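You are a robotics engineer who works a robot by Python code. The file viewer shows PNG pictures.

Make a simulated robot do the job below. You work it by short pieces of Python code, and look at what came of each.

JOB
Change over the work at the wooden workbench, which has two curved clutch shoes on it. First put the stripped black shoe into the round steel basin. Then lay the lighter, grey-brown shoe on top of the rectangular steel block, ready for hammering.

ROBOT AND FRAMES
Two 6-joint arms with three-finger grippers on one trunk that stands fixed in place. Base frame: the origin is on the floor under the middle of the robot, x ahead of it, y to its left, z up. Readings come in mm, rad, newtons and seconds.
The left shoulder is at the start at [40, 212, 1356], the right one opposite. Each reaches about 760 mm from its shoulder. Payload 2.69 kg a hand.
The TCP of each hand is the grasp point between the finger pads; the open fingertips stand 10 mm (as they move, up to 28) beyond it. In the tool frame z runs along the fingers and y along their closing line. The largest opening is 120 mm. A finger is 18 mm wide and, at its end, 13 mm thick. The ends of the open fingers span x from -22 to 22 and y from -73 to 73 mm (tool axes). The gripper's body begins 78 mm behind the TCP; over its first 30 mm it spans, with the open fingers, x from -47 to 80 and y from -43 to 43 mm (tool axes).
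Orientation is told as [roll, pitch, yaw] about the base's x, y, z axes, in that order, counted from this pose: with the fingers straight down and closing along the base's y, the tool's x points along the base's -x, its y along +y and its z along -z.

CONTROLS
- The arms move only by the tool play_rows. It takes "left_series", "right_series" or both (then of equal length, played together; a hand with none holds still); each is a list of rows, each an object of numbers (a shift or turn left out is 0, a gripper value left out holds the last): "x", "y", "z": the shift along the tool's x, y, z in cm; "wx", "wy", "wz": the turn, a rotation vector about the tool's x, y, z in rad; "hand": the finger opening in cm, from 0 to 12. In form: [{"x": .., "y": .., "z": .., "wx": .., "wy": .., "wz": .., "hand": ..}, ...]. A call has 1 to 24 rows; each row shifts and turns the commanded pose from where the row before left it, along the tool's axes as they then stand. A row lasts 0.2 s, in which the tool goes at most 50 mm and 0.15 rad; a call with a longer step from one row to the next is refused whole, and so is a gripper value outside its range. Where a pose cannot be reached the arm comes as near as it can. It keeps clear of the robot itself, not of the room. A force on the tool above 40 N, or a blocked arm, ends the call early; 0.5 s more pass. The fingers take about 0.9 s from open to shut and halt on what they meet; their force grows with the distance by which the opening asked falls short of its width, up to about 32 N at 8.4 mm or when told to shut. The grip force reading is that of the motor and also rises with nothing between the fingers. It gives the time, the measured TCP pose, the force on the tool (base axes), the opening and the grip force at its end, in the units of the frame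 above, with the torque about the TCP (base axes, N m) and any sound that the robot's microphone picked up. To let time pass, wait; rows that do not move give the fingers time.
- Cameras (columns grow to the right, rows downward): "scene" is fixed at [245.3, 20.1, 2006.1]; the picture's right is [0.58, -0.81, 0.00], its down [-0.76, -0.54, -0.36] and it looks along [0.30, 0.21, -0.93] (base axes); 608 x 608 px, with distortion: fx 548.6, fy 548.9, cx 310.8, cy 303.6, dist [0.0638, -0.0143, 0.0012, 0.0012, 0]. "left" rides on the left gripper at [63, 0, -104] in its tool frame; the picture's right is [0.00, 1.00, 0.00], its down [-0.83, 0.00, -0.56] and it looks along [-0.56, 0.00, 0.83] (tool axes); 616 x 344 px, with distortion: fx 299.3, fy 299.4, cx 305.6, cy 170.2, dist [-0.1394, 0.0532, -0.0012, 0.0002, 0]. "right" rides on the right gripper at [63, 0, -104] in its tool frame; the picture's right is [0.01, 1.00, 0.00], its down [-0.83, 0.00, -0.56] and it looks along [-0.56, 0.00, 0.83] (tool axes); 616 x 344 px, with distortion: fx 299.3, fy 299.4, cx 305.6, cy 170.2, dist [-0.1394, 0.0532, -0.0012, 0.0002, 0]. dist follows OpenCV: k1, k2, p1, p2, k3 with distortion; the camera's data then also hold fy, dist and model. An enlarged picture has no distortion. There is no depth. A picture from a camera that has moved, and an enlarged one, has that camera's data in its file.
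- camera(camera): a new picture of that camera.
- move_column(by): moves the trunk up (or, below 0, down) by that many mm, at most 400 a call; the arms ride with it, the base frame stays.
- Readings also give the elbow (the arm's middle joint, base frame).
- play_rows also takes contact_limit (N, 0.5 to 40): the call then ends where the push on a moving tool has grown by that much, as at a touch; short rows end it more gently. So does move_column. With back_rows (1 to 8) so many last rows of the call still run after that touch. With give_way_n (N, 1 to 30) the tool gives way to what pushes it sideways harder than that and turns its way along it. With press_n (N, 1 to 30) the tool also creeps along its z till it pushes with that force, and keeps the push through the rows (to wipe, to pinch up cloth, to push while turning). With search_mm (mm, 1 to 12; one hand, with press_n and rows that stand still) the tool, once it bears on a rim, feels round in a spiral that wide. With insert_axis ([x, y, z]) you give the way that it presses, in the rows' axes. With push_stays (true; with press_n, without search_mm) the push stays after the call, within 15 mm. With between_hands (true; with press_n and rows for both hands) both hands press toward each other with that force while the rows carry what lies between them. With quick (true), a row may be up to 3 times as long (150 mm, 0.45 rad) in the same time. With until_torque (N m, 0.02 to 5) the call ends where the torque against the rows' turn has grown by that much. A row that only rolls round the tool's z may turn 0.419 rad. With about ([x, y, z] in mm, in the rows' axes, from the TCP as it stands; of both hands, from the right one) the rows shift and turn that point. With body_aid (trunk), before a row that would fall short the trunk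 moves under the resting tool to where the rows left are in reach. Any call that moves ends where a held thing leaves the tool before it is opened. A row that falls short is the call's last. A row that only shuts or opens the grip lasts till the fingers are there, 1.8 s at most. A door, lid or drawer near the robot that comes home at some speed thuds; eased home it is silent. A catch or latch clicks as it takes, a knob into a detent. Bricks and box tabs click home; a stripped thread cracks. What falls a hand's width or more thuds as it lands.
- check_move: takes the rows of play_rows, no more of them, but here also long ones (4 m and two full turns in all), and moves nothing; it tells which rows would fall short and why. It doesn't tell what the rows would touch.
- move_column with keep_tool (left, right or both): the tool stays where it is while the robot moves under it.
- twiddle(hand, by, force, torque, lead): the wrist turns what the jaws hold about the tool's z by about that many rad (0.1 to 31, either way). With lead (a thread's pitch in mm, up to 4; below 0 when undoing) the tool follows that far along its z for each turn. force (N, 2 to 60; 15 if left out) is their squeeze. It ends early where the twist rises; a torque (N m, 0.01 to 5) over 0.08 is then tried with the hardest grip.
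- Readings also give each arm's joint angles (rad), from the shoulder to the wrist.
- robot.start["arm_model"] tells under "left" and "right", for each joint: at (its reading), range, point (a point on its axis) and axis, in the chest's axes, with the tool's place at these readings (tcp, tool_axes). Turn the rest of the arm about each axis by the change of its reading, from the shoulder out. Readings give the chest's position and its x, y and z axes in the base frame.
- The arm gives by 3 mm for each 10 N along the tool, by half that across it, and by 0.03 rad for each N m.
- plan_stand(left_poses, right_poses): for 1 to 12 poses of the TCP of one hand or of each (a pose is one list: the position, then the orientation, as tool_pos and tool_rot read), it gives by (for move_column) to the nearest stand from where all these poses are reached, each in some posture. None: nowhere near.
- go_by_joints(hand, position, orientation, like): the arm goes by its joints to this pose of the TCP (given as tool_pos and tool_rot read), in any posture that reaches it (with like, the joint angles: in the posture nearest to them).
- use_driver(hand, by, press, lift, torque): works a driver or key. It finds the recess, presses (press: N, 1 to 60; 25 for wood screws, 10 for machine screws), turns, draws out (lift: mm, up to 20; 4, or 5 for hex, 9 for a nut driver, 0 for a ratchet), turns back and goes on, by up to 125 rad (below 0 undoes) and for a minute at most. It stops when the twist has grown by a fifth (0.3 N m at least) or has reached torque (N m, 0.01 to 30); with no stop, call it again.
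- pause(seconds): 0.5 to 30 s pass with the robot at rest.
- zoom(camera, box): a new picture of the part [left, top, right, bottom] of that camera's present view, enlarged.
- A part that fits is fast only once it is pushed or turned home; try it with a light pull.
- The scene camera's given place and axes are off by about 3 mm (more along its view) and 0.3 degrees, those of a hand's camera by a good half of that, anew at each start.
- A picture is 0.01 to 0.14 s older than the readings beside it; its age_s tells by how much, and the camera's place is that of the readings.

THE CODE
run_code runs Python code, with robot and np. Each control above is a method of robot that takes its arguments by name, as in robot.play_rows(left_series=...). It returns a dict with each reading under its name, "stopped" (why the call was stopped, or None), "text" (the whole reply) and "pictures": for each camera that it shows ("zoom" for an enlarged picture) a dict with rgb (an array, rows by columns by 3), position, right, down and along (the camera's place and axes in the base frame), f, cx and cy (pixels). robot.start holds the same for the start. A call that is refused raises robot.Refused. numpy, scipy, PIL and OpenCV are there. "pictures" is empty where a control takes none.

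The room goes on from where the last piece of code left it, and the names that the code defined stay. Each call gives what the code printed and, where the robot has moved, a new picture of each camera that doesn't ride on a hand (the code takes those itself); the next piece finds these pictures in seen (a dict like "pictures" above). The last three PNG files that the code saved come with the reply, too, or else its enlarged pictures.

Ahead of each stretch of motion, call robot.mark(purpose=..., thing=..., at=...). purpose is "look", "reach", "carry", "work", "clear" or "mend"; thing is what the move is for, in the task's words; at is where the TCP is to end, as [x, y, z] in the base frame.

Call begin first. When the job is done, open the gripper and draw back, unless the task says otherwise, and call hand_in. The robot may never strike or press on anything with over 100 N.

Request:
begin()

```text
The code runs in /workdir/runs/start0.
t: 0.0
left_tool_pos: [292.3, 387.4, 1255.7]
left_tool_rot: [-0.002, 0.0, 0.001]
left_contact_force: [0.1, 0.6, 0.0]
left_torque: [0.04, -0.02, 0.02]
left_grip_width: 119.7
left_gripper_force: 0.0
left_joint angles: [0.016, 2.154, 0.0, 2.037, 2.11, -1.333, 0.396]
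left_elbow: [62.8, 457.0, 1519.0]
right_tool_pos: [552.7, -211.4, 1136.7]
right_tool_rot: [-0.001, 0.001, 0.0]
right_contact_force: [0.7, 0.2, -0.2]
right_torque: [0.0, 0.03, -0.03]
right_grip_width: 119.9
right_gripper_force: 0.1
right_joint angles: [1.218, 0.0, 0.0, 0.792, 0.0, -2.011, 0.0]
right_elbow: [324.5, -212.8, 1283.1]
trunk travel left (down, up): [-483.0, 15.0]
chest position: [1.2, -0.1, 1355.5]
chest axes: [[1.0, 0.0, -0.0002], [0.0, 1.0, -0.0002], [0.0002, 0.0002, 1.0]]
at 0 s; pictures: scene
```

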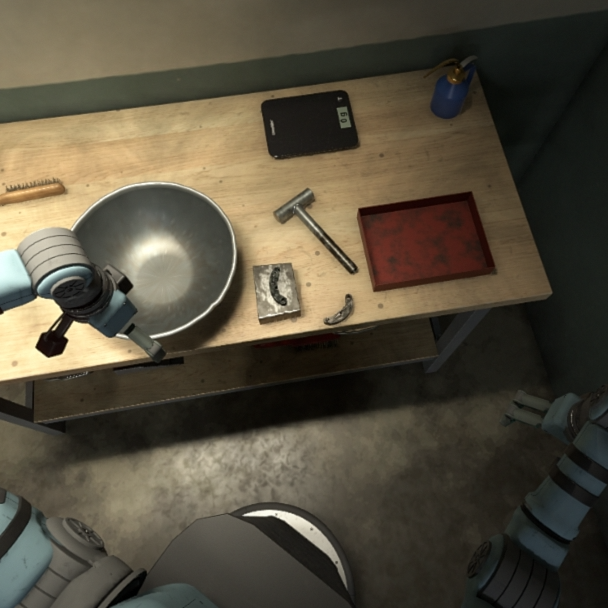

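```python
print(robot.start.keys())
print(robot.start['arm_model'])
p=robot.start['pictures']['scene']
print({k:v for k,v in p.items() if k!='rgb'})
z=robot.zoom(camera='scene',box=[240,240,370,370])
print({k:v for k,v in z['pictures']['zoom'].items() if k!='rgb'}, z['pictures']['zoom']['rgb'].shape)
print(z['text'])
z1=z['pictures']['zoom']
```

```text
dict_keys(['stopped', 'text', 't', 'left_tool_pos', 'left_tool_rot', 'left_contact_force', 'left_torque', 'left_grip_width', 'left_gripper_force', 'left_joint angles', 'left_elbow', 'right_tool_pos', 'right_tool_rot', 'right_contact_force', 'right_torque', 'right_grip_width', 'right_gripper_force', 'right_joint angles', 'right_elbow', 'trunk travel left (down, up)', 'chest position', 'chest axes', 'pictures', 'arm_model'])
{'left': {'at': [0.01588, 2.15374, 0.0, 2.03697, 2.11063, -1.33413, 0.39567], 'range': [[-1.15192, 2.96706], [-0.40143, 2.56563], [0.0, 0.0], [0.03491, 2.51327], [-2.86234, 2.86234], [-2.00713, 2.00713], [-3.00197, 3.00197]], 'point': [[39.8, 147.2, 0.1], [39.8, 211.8, 0.1], [39.0, 285.3, 48.6], [64.9, 456.5, 162.0], [145.7, 448.5, 158.0], [291.4, 387.6, 120.1], [291.5, 387.5, 65.1]], 'axis': [[0.0, -1.0, -0.0002], [0.9999, 0.0, 0.0161], [0.0, 0.0, 0.0], [0.0134, 0.5506, -0.8346], [-0.8971, 0.3753, 0.2332], [-0.3857, -0.9226, 0.001], [-0.0009, 0.0014, 1.0]], 'slides': [False, False, False, False, False, False, False], 'tcp': [291.6, 387.3, -100.3], 'tool_axes': [[-1.0, 0.0003, -0.0009], [0.0003, 1.0, -0.0014], [0.0009, -0.0014, -1.0]]}, 'right': {'at': [1.21754, -0.00017, 0.0, 0.79168, -0.00052, -2.00992, -0.00087], 'range': [[-1.15192, 2.96706], [-0.40143, 2.56563], [0.0, 0.0], [0.03491, 2.51327], [-2.86234, 2.86234], [-2.00713, 2.00713], [-3.00197, 3.00197]], 'point': [[39.8, -147.6, 0.1], [39.8, -212.3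, 0.1], [122.3, -212.3, -30.3], [324.4, -212.2, -75.3], [405.4, -212.2, -67.9], [552.4, -212.2, 1.0], [552.4, -212.2, -54.0]], 'axis': [[0.0, -1.0, -0.0002], [-0.3458, 0.0002, -0.9383], [0.0, 0.0, 0.0], [0.0001, -1.0, -0.0002], [0.9054, 0.0, 0.4246], [-0.0001, -1.0, 0.0003], [-0.0007, -0.0003, -1.0]], 'slides': [False, False, False, False, False, False, False], 'tcp': [552.3, -212.3, -219.4], 'tool_axes': [[-1.0, -0.0007, 0.0007], [-0.0007, 1.0, -0.0003], [-0.0007, -0.0003, -1.0]]}}
{'position': array([ 245.3,   20.1, 2006.1]), 'right': array([ 0.581 , -0.8139,  0.    ]), 'down': array([-0.7584, -0.5414, -0.3631]), 'along': array([ 0.2955,  0.2109, -0.9318]), 'f': 548.6, 'cx': 310.8, 'cy': 303.6, 'fy': 548.9, 'dist': array([ 0.0638, -0.0143,  0.0012,  0.0012,  0.    ]), 'model': 'radial', 'age_s': 0.077}
{'position': array([ 245.3,   20.1, 2006.1]), 'right': array([ 0.581 , -0.8139,  0.    ]), 'down': array([-0.7584, -0.5414, -0.3631]), 'along': array([ 0.2955,  0.2109, -0.9318]), 'f': 2568.2, 'cx': 331.0, 'cy': 297.5, 'age_s': 0.077} (608, 608, 3)
4.68 times; it has an f, cx and cy of its own
at 0 s; pictures: 002_zoom.png
```

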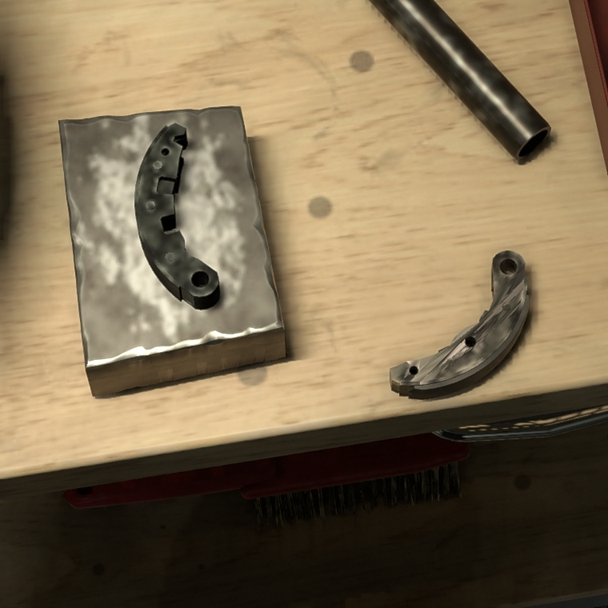

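```python
from PIL import Image
import cv2
def save(p,name,scale=1):
    im=Image.fromarray(p['rgb'])
    if scale!=1: im=im.resize((int(im.width*scale),int(im.height*scale)),Image.LANCZOS)
    im.save(name)
L0=robot.camera(camera='left')['pictures']['left']
R0=robot.camera(camera='right')['pictures']['right']
S0=robot.camera(camera='scene')['pictures']['scene']
save(L0,'L0.png',2);save(R0,'R0.png',2);save(S0,'S0.png',2)
for p in (L0,R0): print({k:v for k,v in p.items() if k!='rgb'})
```

```text
{'position': array([ 229. ,  387.1, 1359.4]), 'right': array([ 0.0061,  1.    , -0.0018]), 'down': array([ 0.831 , -0.004 ,  0.5563]), 'along': array([ 0.5562, -0.0049, -0.831 ]), 'f': 299.3, 'cx': 305.6, 'cy': 170.2, 'fy': 299.4, 'dist': array([-0.1394,  0.0532, -0.0012,  0.0002,  0.    ]), 'model': 'radial', 'age_s': 0.028}
{'position': array([ 491.4, -211. , 1241.4]), 'right': array([-5.7e-03,  1.0e+00,  2.0e-04]), 'down': array([0.8323, 0.0046, 0.5544]), 'along': array([ 0.5544,  0.0033, -0.8323]), 'f': 299.3, 'cx': 305.6, 'cy': 170.2, 'fy': 299.4, 'dist': array([-0.1394,  0.0532, -0.0012,  0.0002,  0.    ]), 'model': 'radial', 'age_s': 0.053}
at 0 s; pictures: L0.png, R0.png, S0.png
```

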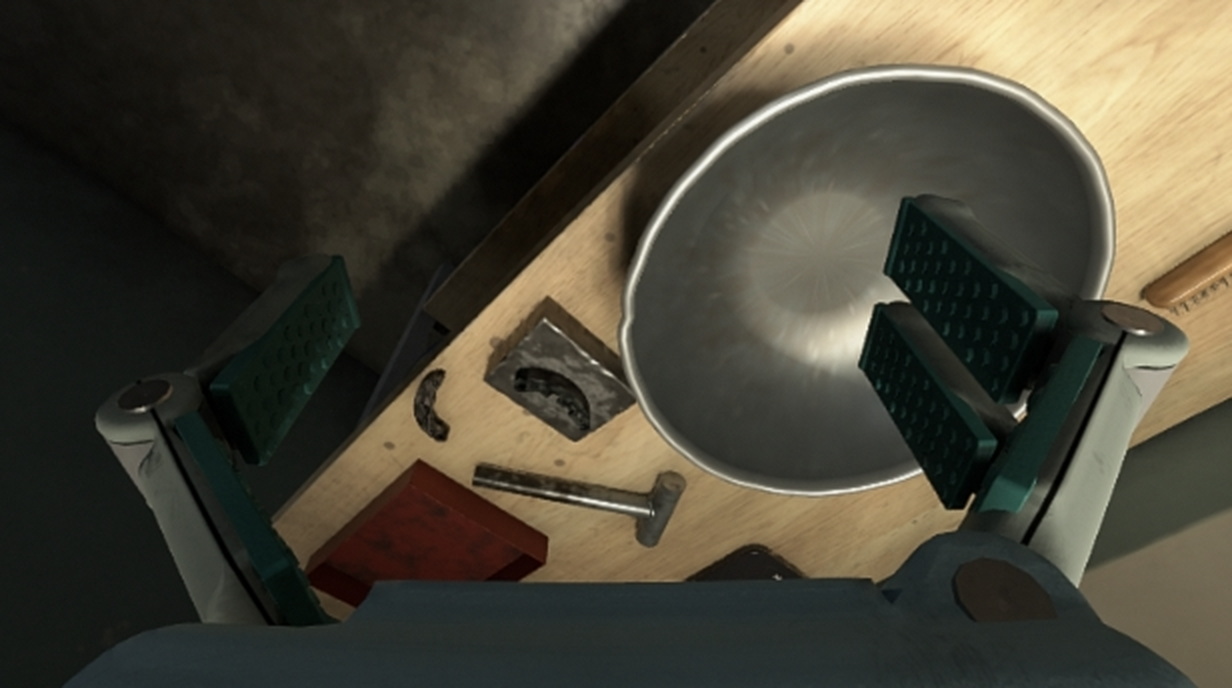

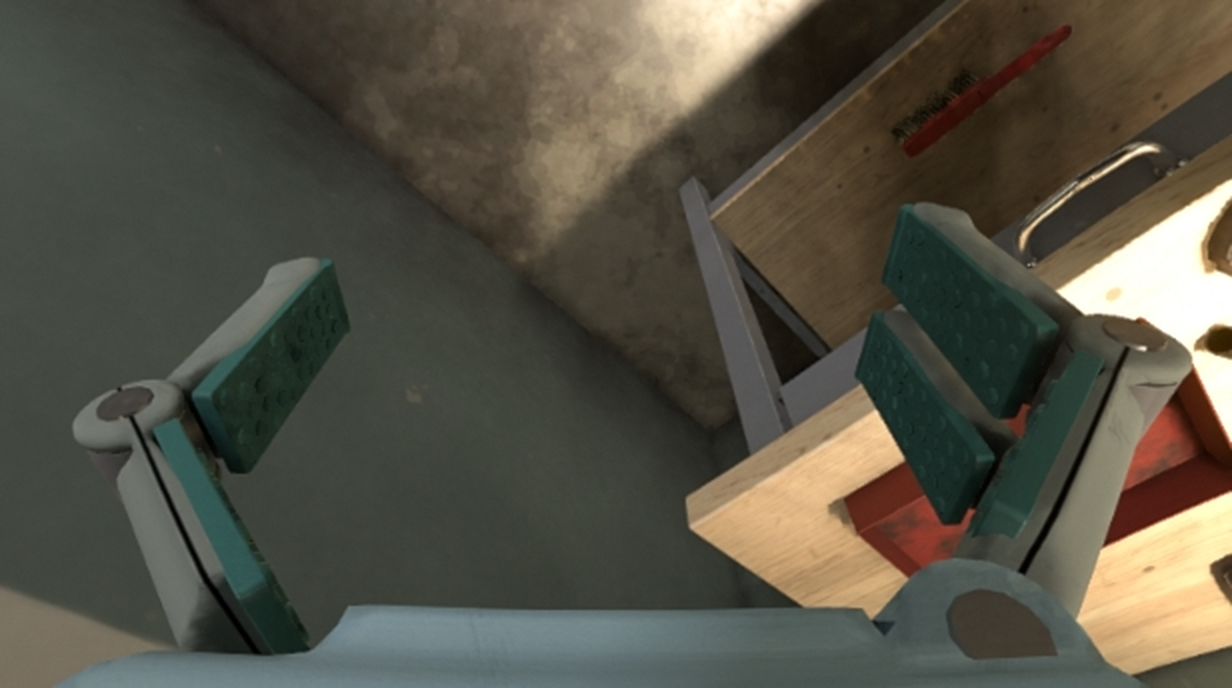

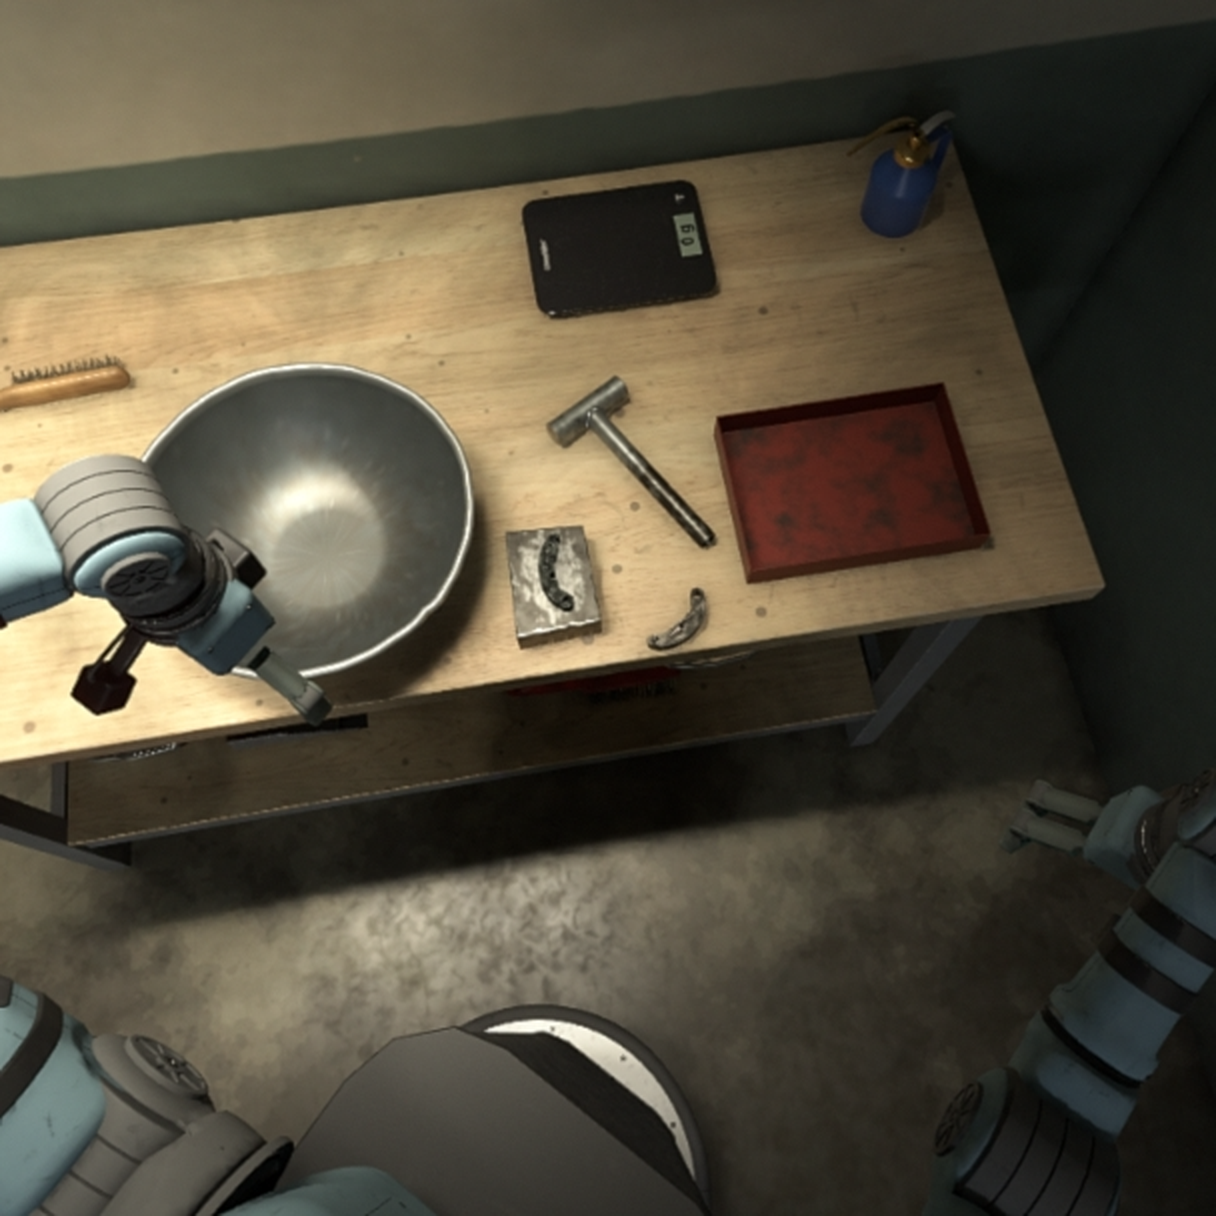

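```python
zl=robot.zoom(camera='left',box=[195,140,325,235])['pictures']['zoom']
print({k:v for k,v in zl.items() if k!='rgb'}, zl['rgb'].shape)
save(zl,'zl.png',2)
zs1=robot.zoom(camera='scene',box=[235,245,325,335])['pictures']['zoom']
save(zs1,'zs1.png',2)
zs2=robot.zoom(camera='scene',box=[295,255,385,345])['pictures']['zoom']
save(zs2,'zs2.png',2)
for p in (zs1,zs2): print({k:v for k,v in p.items() if k!='rgb'})
```

```text
{'position': array([ 229. ,  387.1, 1359.4]), 'right': array([ 0.0061,  1.    , -0.0018]), 'down': array([ 0.831 , -0.004 ,  0.5563]), 'along': array([ 0.5562, -0.0049, -0.831 ]), 'f': 1065.7, 'cx': 475.2, 'cy': 109.3, 'age_s': 0.028} (346, 616, 3)
{'position': array([ 245.3,   20.1, 2006.1]), 'right': array([ 0.581 , -0.8139,  0.    ]), 'down': array([-0.7584, -0.5414, -0.3631]), 'along': array([ 0.2955,  0.2109, -0.9318]), 'f': 3710.1, 'cx': 512.1, 'cy': 395.6, 'age_s': 0.077}
{'position': array([ 245.3,   20.1, 2006.1]), 'right': array([ 0.581 , -0.8139,  0.    ]), 'down': array([-0.7584, -0.5414, -0.3631]), 'along': array([ 0.2955,  0.2109, -0.9318]), 'f': 3710.1, 'cx': 106.9, 'cy': 328.2, 'age_s': 0.077}
at 0 s; pictures: zl.png, zs1.png, zs2.png
```

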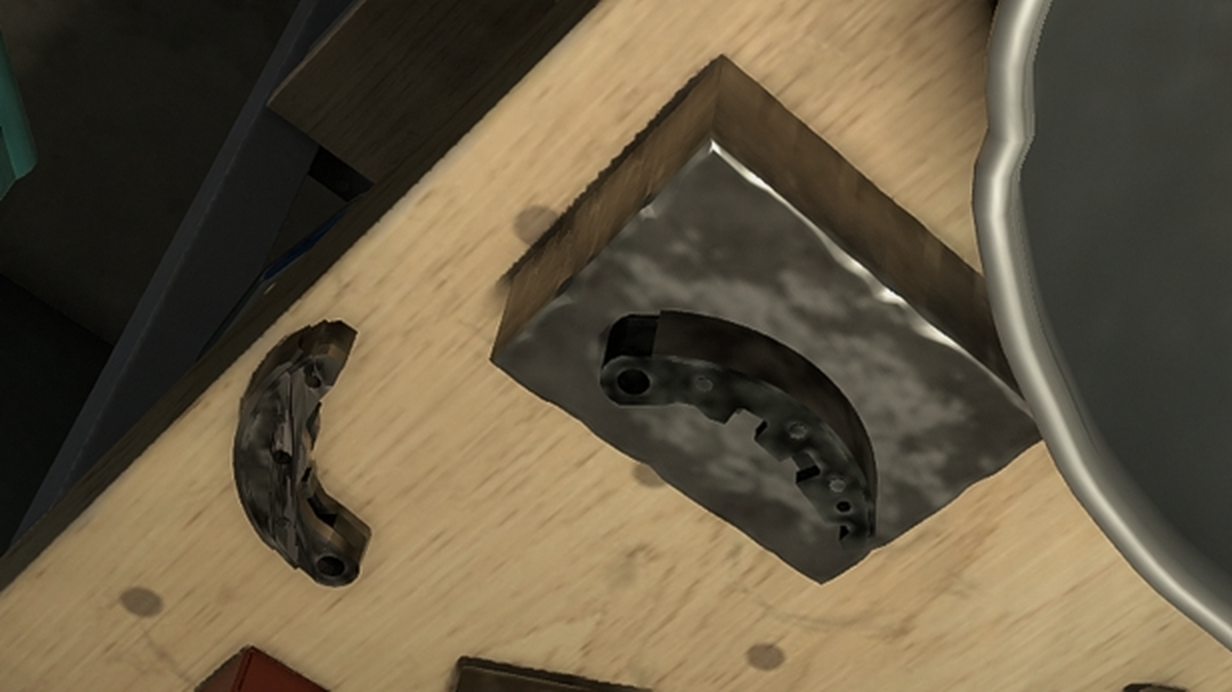

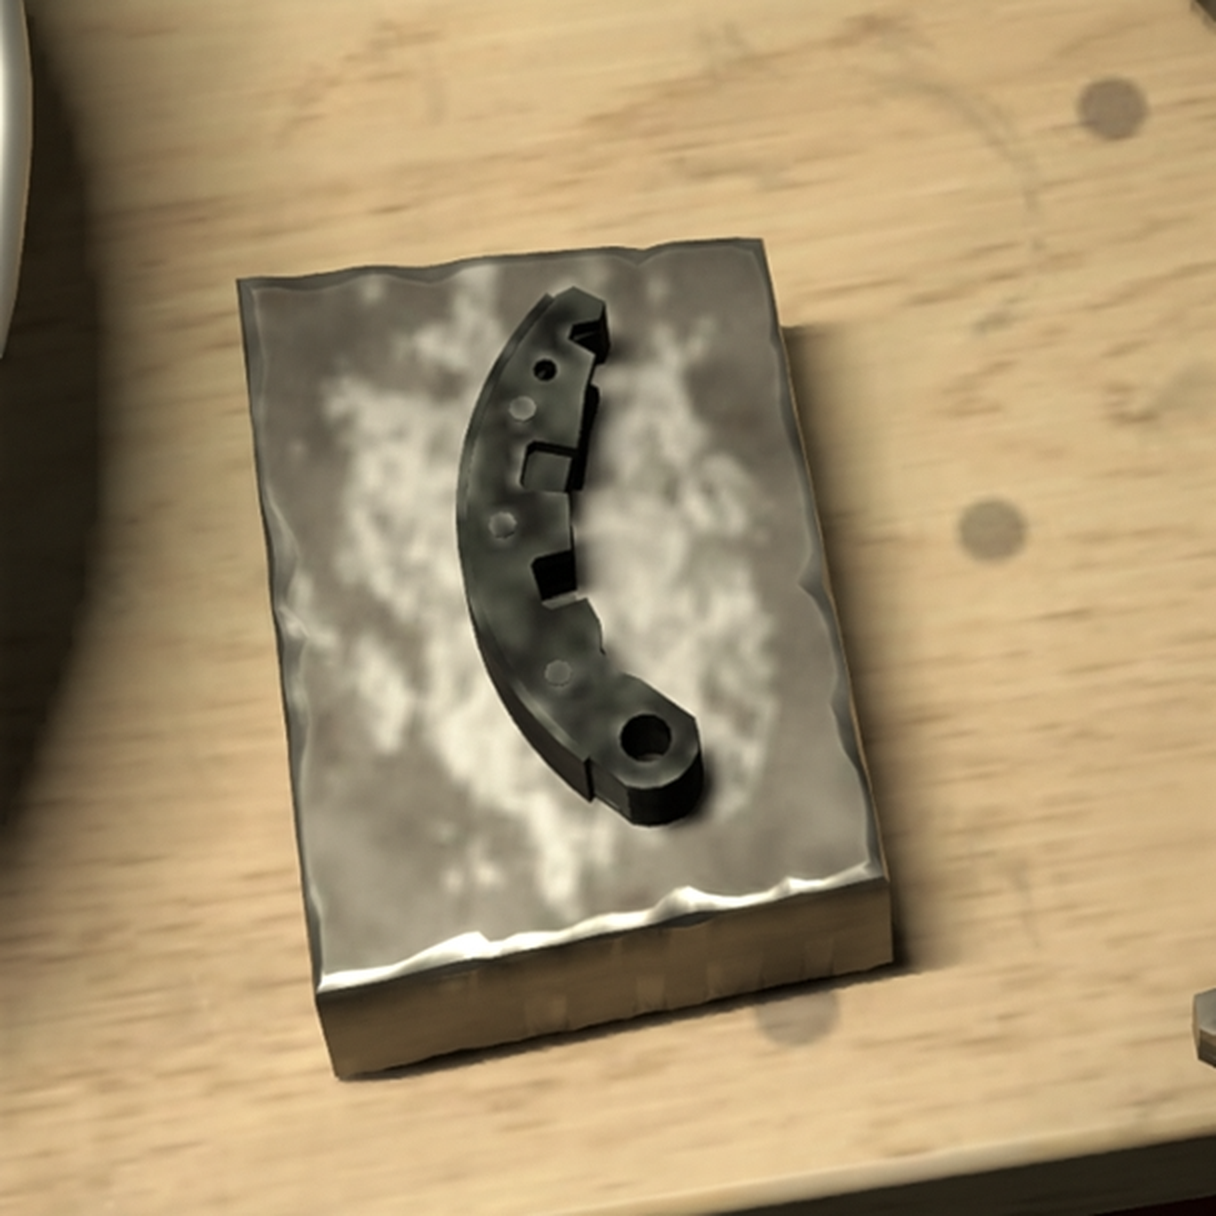

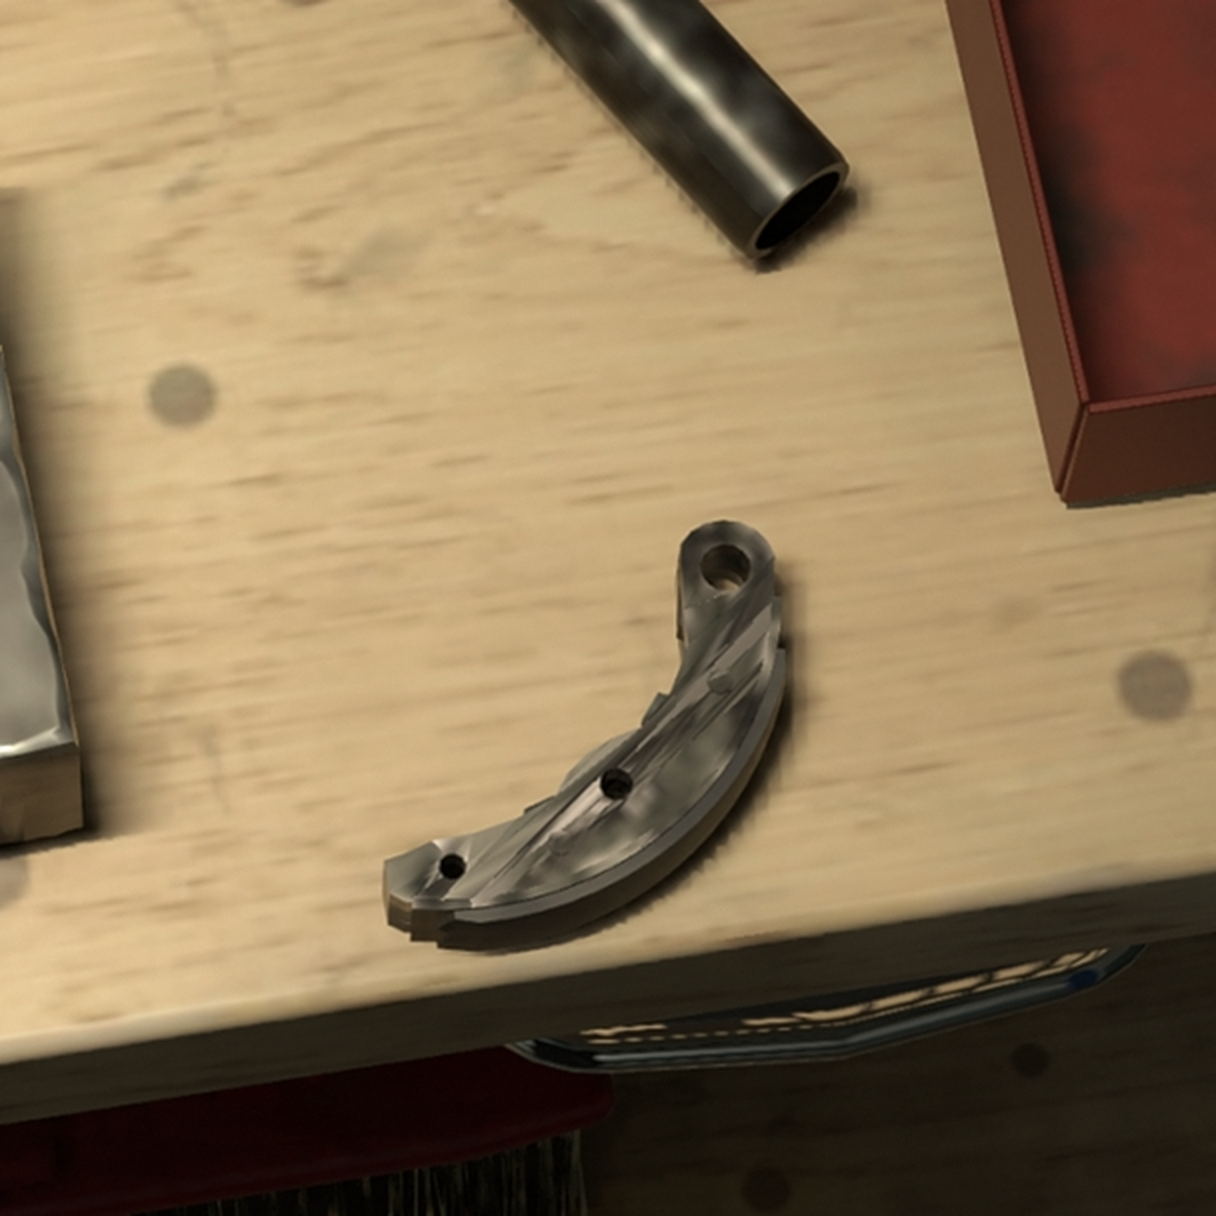

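```python
np.set_printoptions(precision=3,suppress=True)
def ray(p,uv,s=1):
    u=(uv[0]+.5)/s-.5; v=(uv[1]+.5)/s-.5
    if 'dist' in p:
        K=np.array([[p['f'],0,p['cx']],[0,p.get('fy',p['f']),p['cy']],[0,0,1]])
        x,y=cv2.undistortPointsIter(np.array([[[u,v]]],float),K,np.array(p['dist']),None,None,(3,100,1e-9))[0,0]
    else:
        x=(u-p['cx'])/p['f']; y=(v-p['cy'])/p['f']
    d=x*np.array(p['right'])+y*np.array(p['down'])+np.array(p['along'])
    return np.array(p['position'],float), d/np.linalg.norm(d)
def tri(*rs):
    A=np.zeros((3,3));b=np.zeros(3)
    for o,d in rs:
        M=np.eye(3)-np.outer(d,d);A+=M;b+=M@o
    X=np.linalg.solve(A,b)
    e=[np.linalg.norm(np.cross(X-o,d)) for o,d in rs]
    return X,np.array(e)
def onz(p,uv,z,s=1):
    o,d=ray(p,uv,s); return o+d*(z-o[2])/d[2]
def proj(p,X,s=1):
    X=np.atleast_2d(X)-np.array(p['position'])
    c=np.stack([X@np.array(p['right']),X@np.array(p['down']),X@np.array(p['along'])],1)
    K=np.array([[p['f'],0,p['cx']],[0,p.get('fy',p['f']),p['cy']],[0,0,1]])
    uv=cv2.projectPoints(c,np.zeros(3),np.zeros(3),K,np.array(p.get('dist',np.zeros(5)),float))[0][:,0]
    return (uv+.5)*s-.5
F={'bt1':((714,147),zs1,(318,993)),'bt2':((491,360),zs1,(886,877)),'bt3':((822,583),zs1,(762,239)),
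'bb1':((722,55),zs1,(337,1077)),'bb2':((512,277),zs1,(892,961)),
'spot1':((765,656),zs1,(1111,109)),'spot2':((141,602),zs2,(1154,685)),
'bh':((633,381),zs1,(646,737)),'bsh':((843,507),zs1,(544,369)),'br1':((704,384),zs1,(558,673)),'br2':((797,431),zs1,(502,525)),
'gh':((331,567),zs2,(725,566)),'gm':((283,457),zs2,(616,783)),'ge':((313,381),zs2,(452,866))}
P={}
for k,(a,p,b) in F.items():
    P[k],e=tri(ray(zl,a,2),ray(p,b,2)); print(k,P[k],e)
zb=robot.zoom(camera='scene',box=[55,165,255,365])['pictures']['zoom']; save(zb,'zb.png',2)
zlb=robot.zoom(camera='left',box=[290,15,580,260])['pictures']['zoom']; save(zlb,'zlb.png',2)
```

```text
bt1 [493.752 330.187 935.287] [1.625 1.625]
bt2 [559.264 270.052 933.156] [2.95 2.95]
bt3 [637.298 350.512 931.242] [2.597 2.597]
bb1 [492.147 329.472 896.638] [3.028 3.028]
bb2 [558.643 269.279 897.854] [2.939 2.939]
spot1 [704.13  328.741 893.095] [3.027 3.027]
spot2 [678.301 143.857 896.063] [3.12 3.12]
bh [551.241 308.95  951.816] [2.747 2.747]
bsh [592.066 358.691 951.378] [2.623 2.623]
br1 [551.934 326.173 952.055] [2.658 2.658]
br2 [566.955 348.104 951.656] [2.591 2.591]
gh [650.206 208.828 910.949] [2.818 2.818]
gm [609.767 202.294 910.612] [2.842 2.842]
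ge [583.178 215.274 911.001] [2.936 2.936]
at 0 s; pictures: zb.png, zlb.png
```

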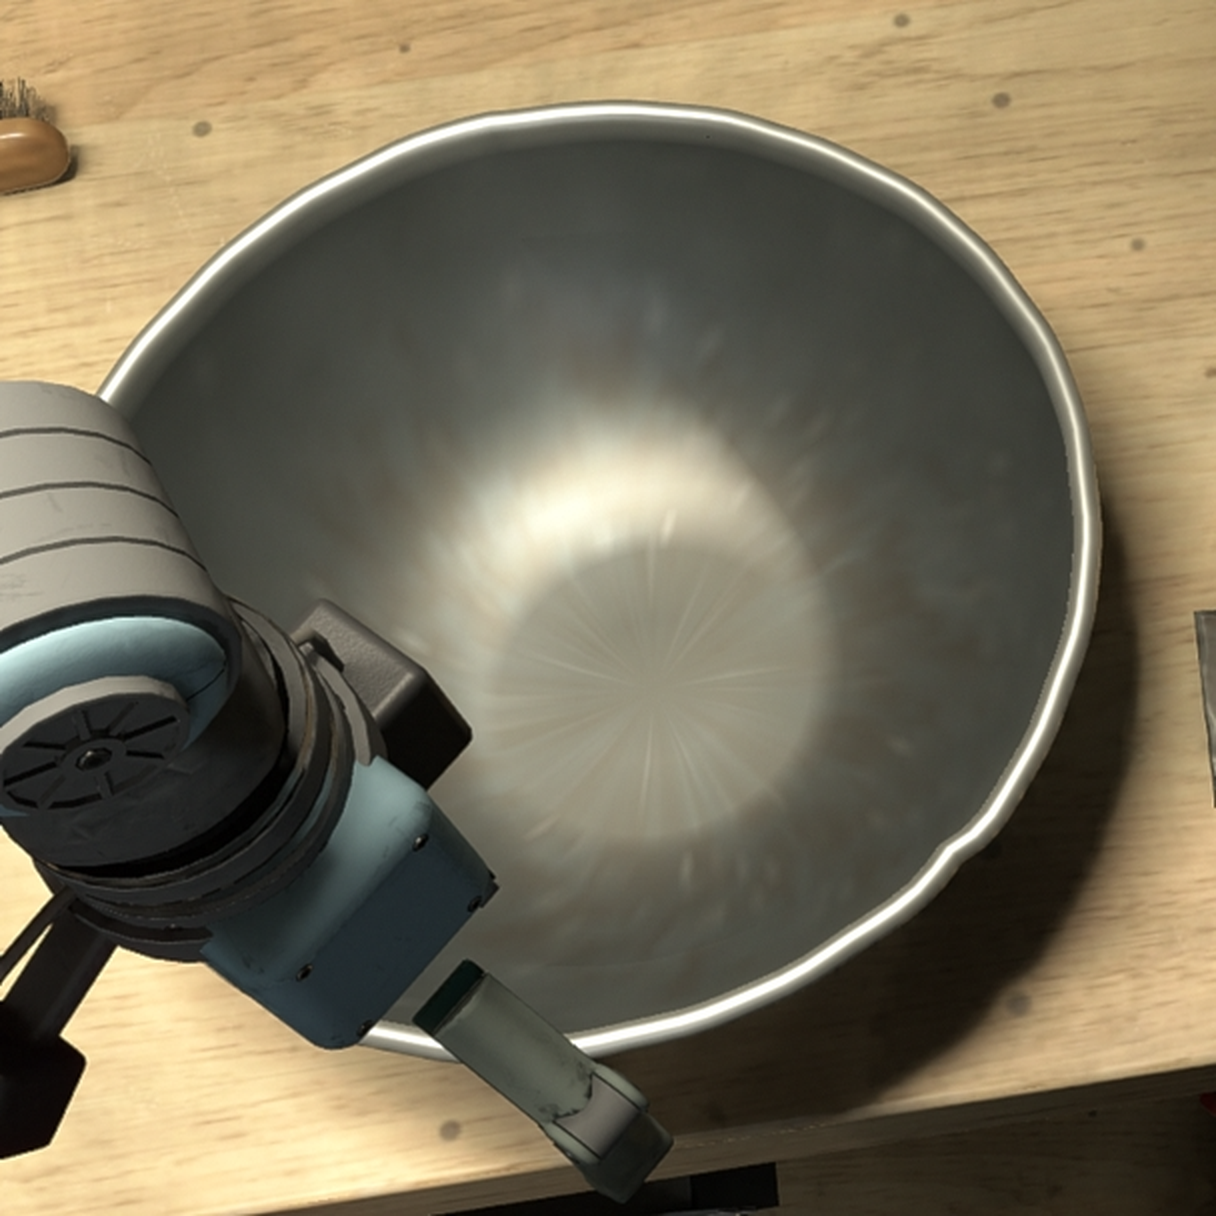

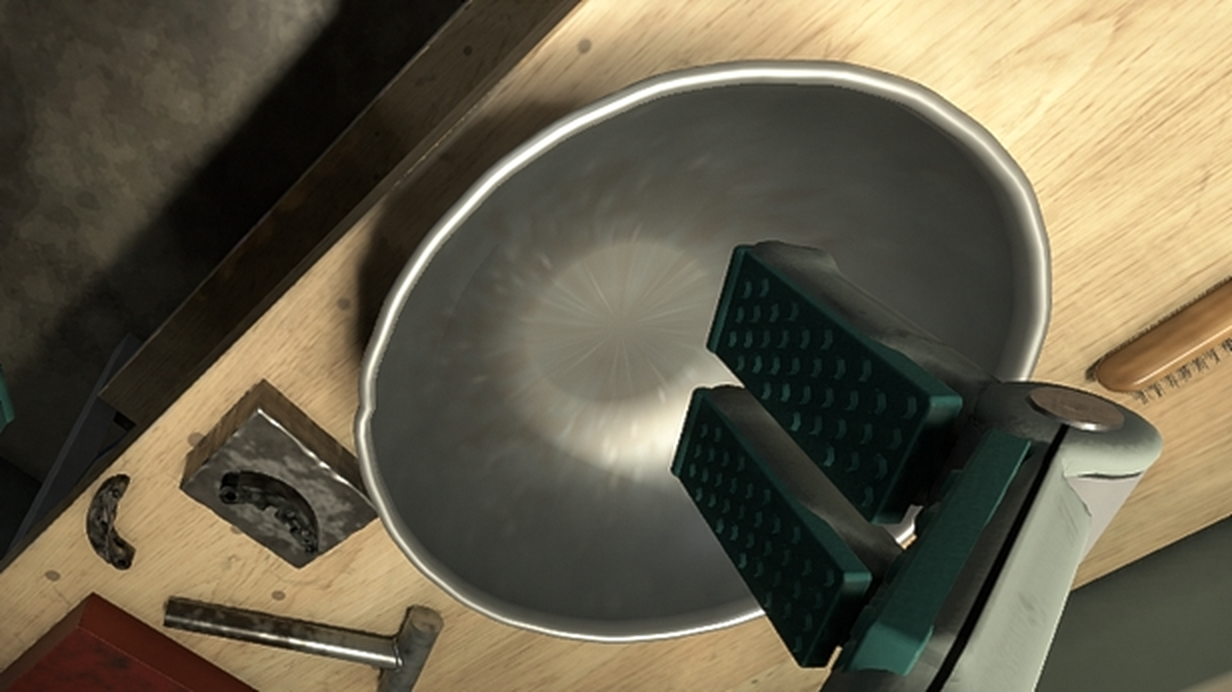

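```python
print('basin bottom',tri(ray(zb,(655,690),2),ray(zlb,(620,322),2)))
print('dent',tri(ray(zb,(955,851),2),ray(zlb,(364,413),2)))
print('spot',tri(ray(zb,(450,1130),2),ray(zlb,(584,46),2)))
print('spot',tri(ray(zb,(1017,1003),2),ray(zlb,(344,304),2)))
rimS=[(110,390),(215,268),(350,175),(490,122),(620,110),(760,128),(900,190),(1000,275),(1070,410),(1087,540),(1055,705),(1000,805),(880,915),(740,1000),(600,1043),(420,1044)]
rimL=[(375,350),(420,260),(500,170),(620,100),(770,70),(900,90),(1000,165),(1040,270),(1025,360),(740,615),(620,636),(500,610),(410,545),(368,470)]
def circ(X):
    A=np.c_[2*X[:,:2],np.ones(len(X))];b=(X[:,:2]**2).sum(1)
    s=np.linalg.lstsq(A,b,rcond=None)[0];r=np.sqrt(s[2]+s[0]**2+s[1]**2)
    return s[:2],r,np.std(np.linalg.norm(X[:,:2]-s[:2],axis=1))
for z in (980,1000,1010,1020,1030,1040):
    print(z,circ(np.array([onz(zb,q,z,2) for q in rimS])),circ(np.array([onz(zlb,q,z,2) for q in rimL])))
print('floor', [onz(zb,q,898,2) for q in [(490,690),(828,680),(660,540),(650,840)]])
def ortho(p,c,z,half=80,res=0.2):
    n=int(2*half/res)
    g=(np.arange(n)+.5)*res-half
    # up = +x, left = +y
    X=np.stack([np.repeat((c[0]-g)[:,None],n,1),np.repeat((c[1]-g)[None,:],n,0),np.full((n,n),z)],-1).reshape(-1,3)
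    uv=proj(p,X).reshape(n,n,2).astype(np.float32)
    im=cv2.remap(p['rgb'],uv[...,0],uv[...,1],cv2.INTER_CUBIC)
    im=(255*(im/255.)**0.7).astype(np.uint8)
    for v in range(int((c[0]-half)//20*20),int(c[0]+half)+20,20):
        r=int((c[0]+half-v)/res); cv2.line(im,(0,r),(n,r),(0,200,255),1); cv2.putText(im,str(v),(2,r-2),0,.45,(255,0,0),1)
    for v in range(int((c[1]-half)//20*20),int(c[1]+half)+20,20):
        r=int((c[1]+half-v)/res); cv2.line(im,(r,0),(r,n),(0,200,255),1); cv2.putText(im,str(v),(r+2,n-4),0,.45,(255,0,0),1)
    return im
Image.fromarray(np.hstack([ortho(zs1,(565,340),951.7),ortho(zl,(565,340),951.7)])).save('o1.png')
Image.fromarray(np.hstack([ortho(zs2,(612,208),911),ortho(zl,(612,208),911)])).save('o2.png')
```

```text
basin bottom (array([459.649, 575.82 , 876.314]), array([3.385, 3.385]))
dent (array([ 447.004,  395.968, 1012.173]), array([1.719, 1.719]))
spot (array([287.955, 515.009, 898.757]), array([3.09, 3.09]))
spot (array([437.718, 385.651, 895.796]), array([3.219, 3.219]))
980 (array([462.761, 585.783]), np.float64(176.99939483987822), np.float64(0.8510173660262842)) (array([468.351, 580.303]), np.float64(184.0409217281819), np.float64(1.088978972633223))
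1000 (array([458.522, 574.757]), np.float64(173.54945049059944), np.float64(0.8344299502573063)) (array([455.734, 570.118]), np.float64(174.33923898025344), np.float64(1.0315736498797496))
1010 (array([456.403, 569.244]), np.float64(171.82447831596198), np.float64(0.8261362423727903)) (array([449.425, 565.026]), np.float64(169.48839760629062), np.float64(1.002870988502998))
1020 (array([454.284, 563.731]), np.float64(170.0995061413225), np.float64(0.8178425344883066)) (array([443.117, 559.933]), np.float64(164.637556232327), np.float64(0.9741683271262709))
1030 (array([452.164, 558.218]), np.float64(168.37453396668263), np.float64(0.8095488266038082)) (array([436.808, 554.841]), np.float64(159.78671485836105), np.float64(0.9454656657495049))
1040 (array([450.045, 552.705]), np.float64(166.64956179204432), np.float64(0.8012551187193003)) (array([430.499, 549.749]), np.float64(154.9358734843984), np.float64(0.9167630043727758))
floor [array([422.23 , 617.229, 898.   ]), array([496.306, 520.27 , 898.   ]), array([503.702, 606.99 , 898.   ]), array([411.746, 531.652, 898.   ])]
at 0 s; pictures: o1.png, o2.png
```

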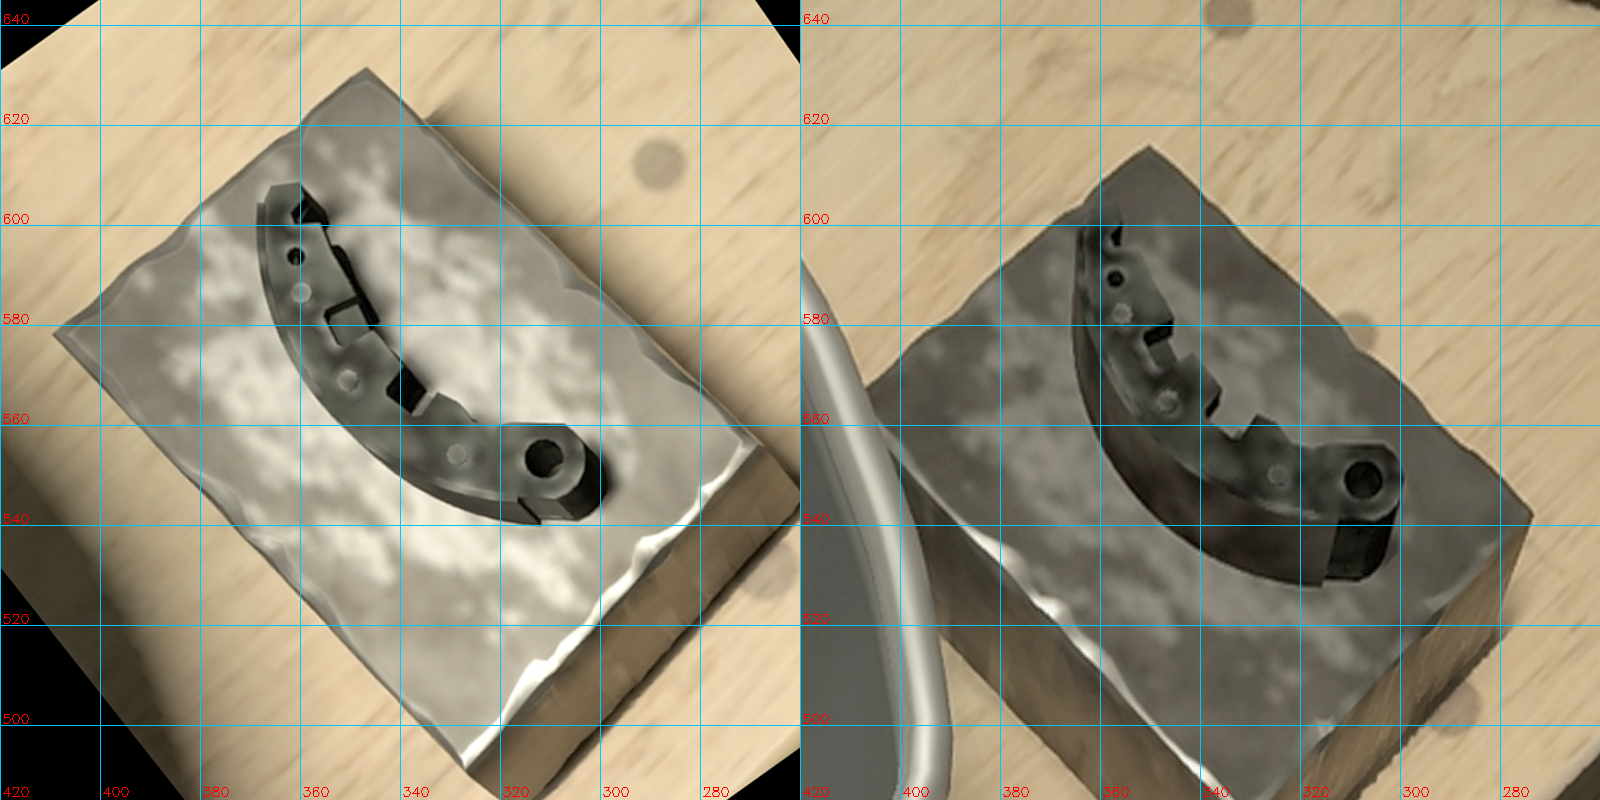

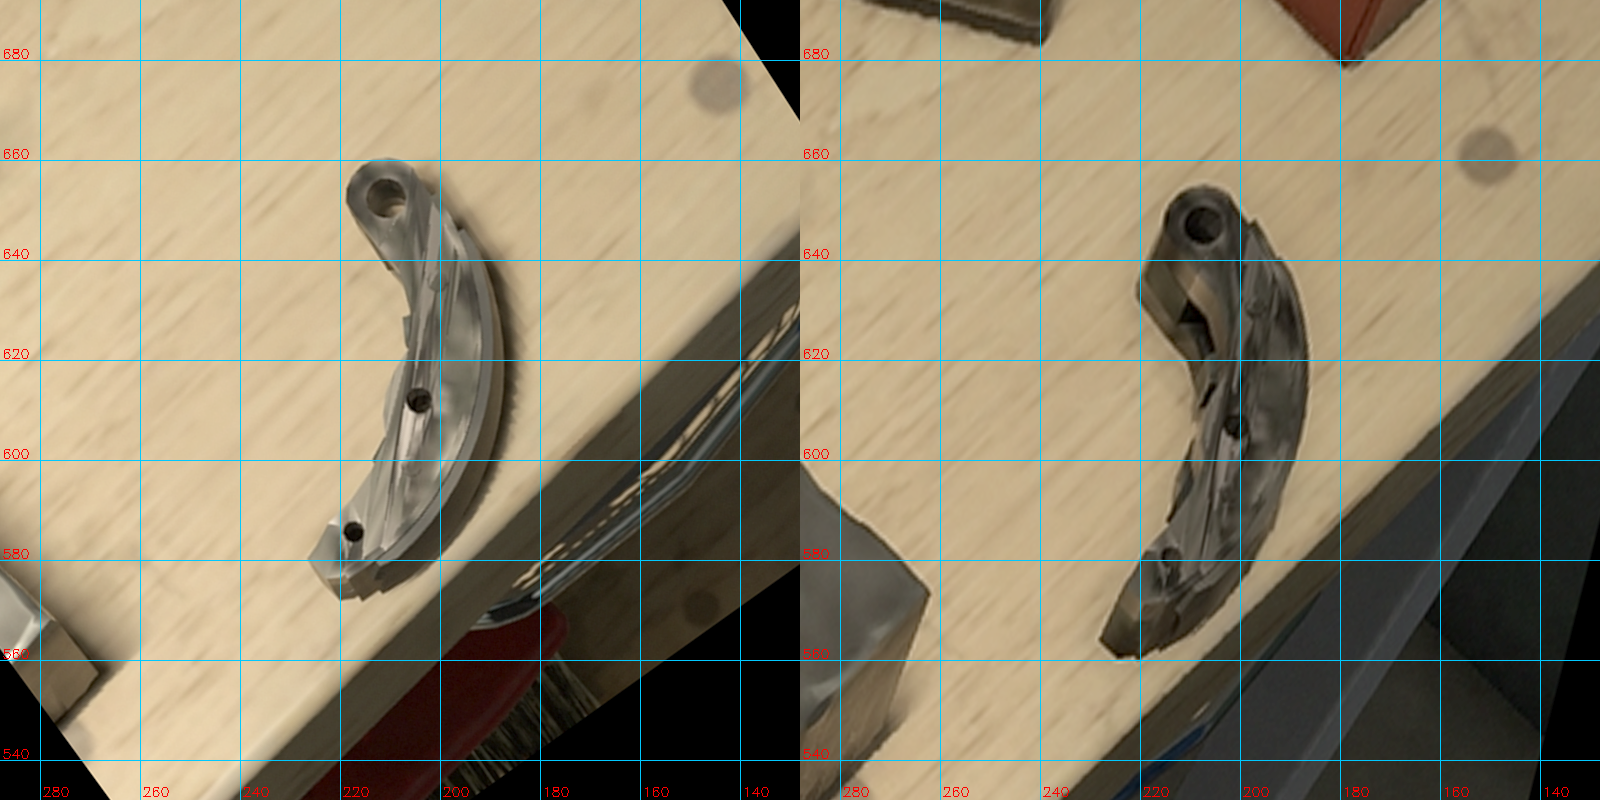

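```python
from scipy.spatial.transform import Rotation as Rot, Slerp
from scipy.optimize import least_squares
M=robot.start['arm_model']['left']
R00=np.diag([-1.,1,-1])
def rpy2R(r): return Rot.from_euler('xyz',r).as_matrix()@R00
def R2rpy(R): return Rot.from_matrix(R@R00.T).as_euler('xyz')
def fk(q,ch):
    R=np.eye(3);t=np.zeros(3);pts=[]
    for i in range(7):
        a=np.array(M['axis'][i]);p=np.array(M['point'][i])
        pts.append(R@p+t+ch)
        if np.linalg.norm(a)<.5: continue
        Ri=Rot.from_rotvec(a/np.linalg.norm(a)*(q[i]-M['at'][i])).as_matrix()
        t=t+R@(p-Ri@p);R=R@Ri
    return R@np.array(M['tcp'])+t+ch, R@np.array(M['tool_axes']).T, np.array(pts)
idx=[0,1,3,4,5,6];rng=np.array(M['range'])
def ik(p,R,q0,ch):
    def f(x):
        q=np.zeros(7);q[idx]=x
        pp,RR,_=fk(q,ch)
        return np.r_[pp-p,200*Rot.from_matrix(RR@R.T).as_rotvec()]
    s=least_squares(f,np.clip(np.array(q0)[idx],rng[idx,0]+1e-4,rng[idx,1]-1e-4),bounds=(rng[idx,0],rng[idx,1]))
    q=np.zeros(7);q[idx]=s.x
    return q,np.linalg.norm(s.fun)
def ori(yaw,lean,leandir=None):
    # yaw in deg; the fingers lean by lean deg toward the azimuth leandir (default: yaw)
    if leandir is None: leandir=yaw
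    a=np.radians(leandir); ax=np.array([np.sin(a),-np.cos(a),0])
    return Rot.from_rotvec(ax*np.radians(lean)).as_matrix()@Rot.from_euler('z',yaw,degrees=True).as_matrix()@R00
ch0=np.array(robot.start['chest position']);q0=np.array(robot.start['left_joint angles'])
print(ori(0,10)[:,2])
def track(ws,q,ch,n=8,verbose=False):
    for (p0,Ra),(p1,Rb) in zip(ws[:-1],ws[1:]):
        sl=Slerp([0,1],Rot.from_matrix([Ra,Rb]));em=0
        for s in np.linspace(0,1,n+1)[1:]:
            q,e=ik(np.array(p0)*(1-s)+np.array(p1)*s,sl(s).as_matrix(),q,ch);em=max(e,em)
        print(p1,q,'err %.1f/%.1f'%(e,em),'elbow',fk(q,ch)[2][3].round())
    return q
q=track([(robot.start['left_tool_pos'],ori(0,0)),((557,333,1225),ori(45,10))],q0,ch0)
ch=ch0+[0,0,-200]
q=track([((557,333,1025),ori(45,10)),((567,343,962),ori(45,10)),((550,345,1070),ori(45,10)),((452,560,1070),ori(45,10)),((452,566,925),ori(45,10)),((452,560,1070),ori(45,10)),((550,345,1070),ori(20,12)),((600,202,980),ori(-8,14)),((613,200,926),ori(-8,14)),((600,202,1000),ori(-8,14)),((565,340,1000),ori(20,14)),((565,340,965),ori(45,14))],q,ch)
for lean in (0,5,8,10,11,12,13,14,16):
    a=robot.plan_stand(left_poses=[[567,343,962,*R2rpy(ori(45,lean))]])
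    b=robot.plan_stand(left_poses=[[613,200,926,*R2rpy(ori(-8,lean))]])
    print(lean,a['text'][:150].replace('\n',' '),'|',b['text'][:150].replace('\n',' '))
```

```text
[ 0.174  0.    -0.985]
(557, 333, 1225) [-0.667  2.566  0.     1.474  2.828 -0.618  0.532] err 95.4/95.4 elbow [ 215.  371. 1532.]
(567, 343, 962) [-0.818  2.566  0.     1.451  2.862 -0.492  0.482] err 93.1/94.8 elbow [ 239.  371. 1304.]
(550, 345, 1070) [-0.584  2.566  0.     1.425  2.796 -0.745  0.554] err 91.6/92.1 elbow [ 200.  371. 1346.]
(452, 560, 1070) [-0.823  2.428  0.     0.723  2.63  -1.303  0.278] err 0.0/73.9 elbow [ 222.  404. 1286.]
(452, 566, 925) [-1.072  2.361  0.     0.889  2.695 -0.916  0.291] err 0.0/0.0 elbow [ 237.  418. 1231.]
(452, 560, 1070) [-0.823  2.428  0.     0.723  2.63  -1.303  0.278] err 0.0/0.0 elbow [ 222.  404. 1286.]
(550, 345, 1070) [-0.584  2.566  0.     1.432  2.837 -0.71   0.094] err 78.4/78.4 elbow [ 200.  371. 1345.]
(600, 202, 980) [-0.628  2.566  0.     1.914  2.862 -0.041 -0.355] err 164.3/164.3 elbow [ 208.  371. 1338.]
(613, 200, 926) [-0.893  2.566  0.     1.649  0.98   0.349  1.532] err 164.2/167.4 elbow [ 250.  371. 1288.]
(600, 202, 1000) [-0.712  2.566  0.     1.695  0.591  0.353  1.955] err 153.9/162.5 elbow [ 223.  371. 1324.]
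(565, 340, 1000) [-0.779  2.566  0.     1.396 -0.106  0.553  3.002] err 80.7/143.5 elbow [ 233.  371. 1311.]
(565, 340, 965) [-0.895  2.566  0.     1.499  0.262  0.252  3.002] err 108.9/108.9 elbow [ 250.  371. 1288.]
0 by: None | by: None
5 by: None | by: None
8 by: None | by: None
10 by: None | by: None
11 by: -200.0 | by: None
12 by: -200.0 | by: None
13 by: -200.0 | by: None
14 by: -200.0 | by: None
16 by: -200.0 | by: None
at 0 s; pictures: scene
```

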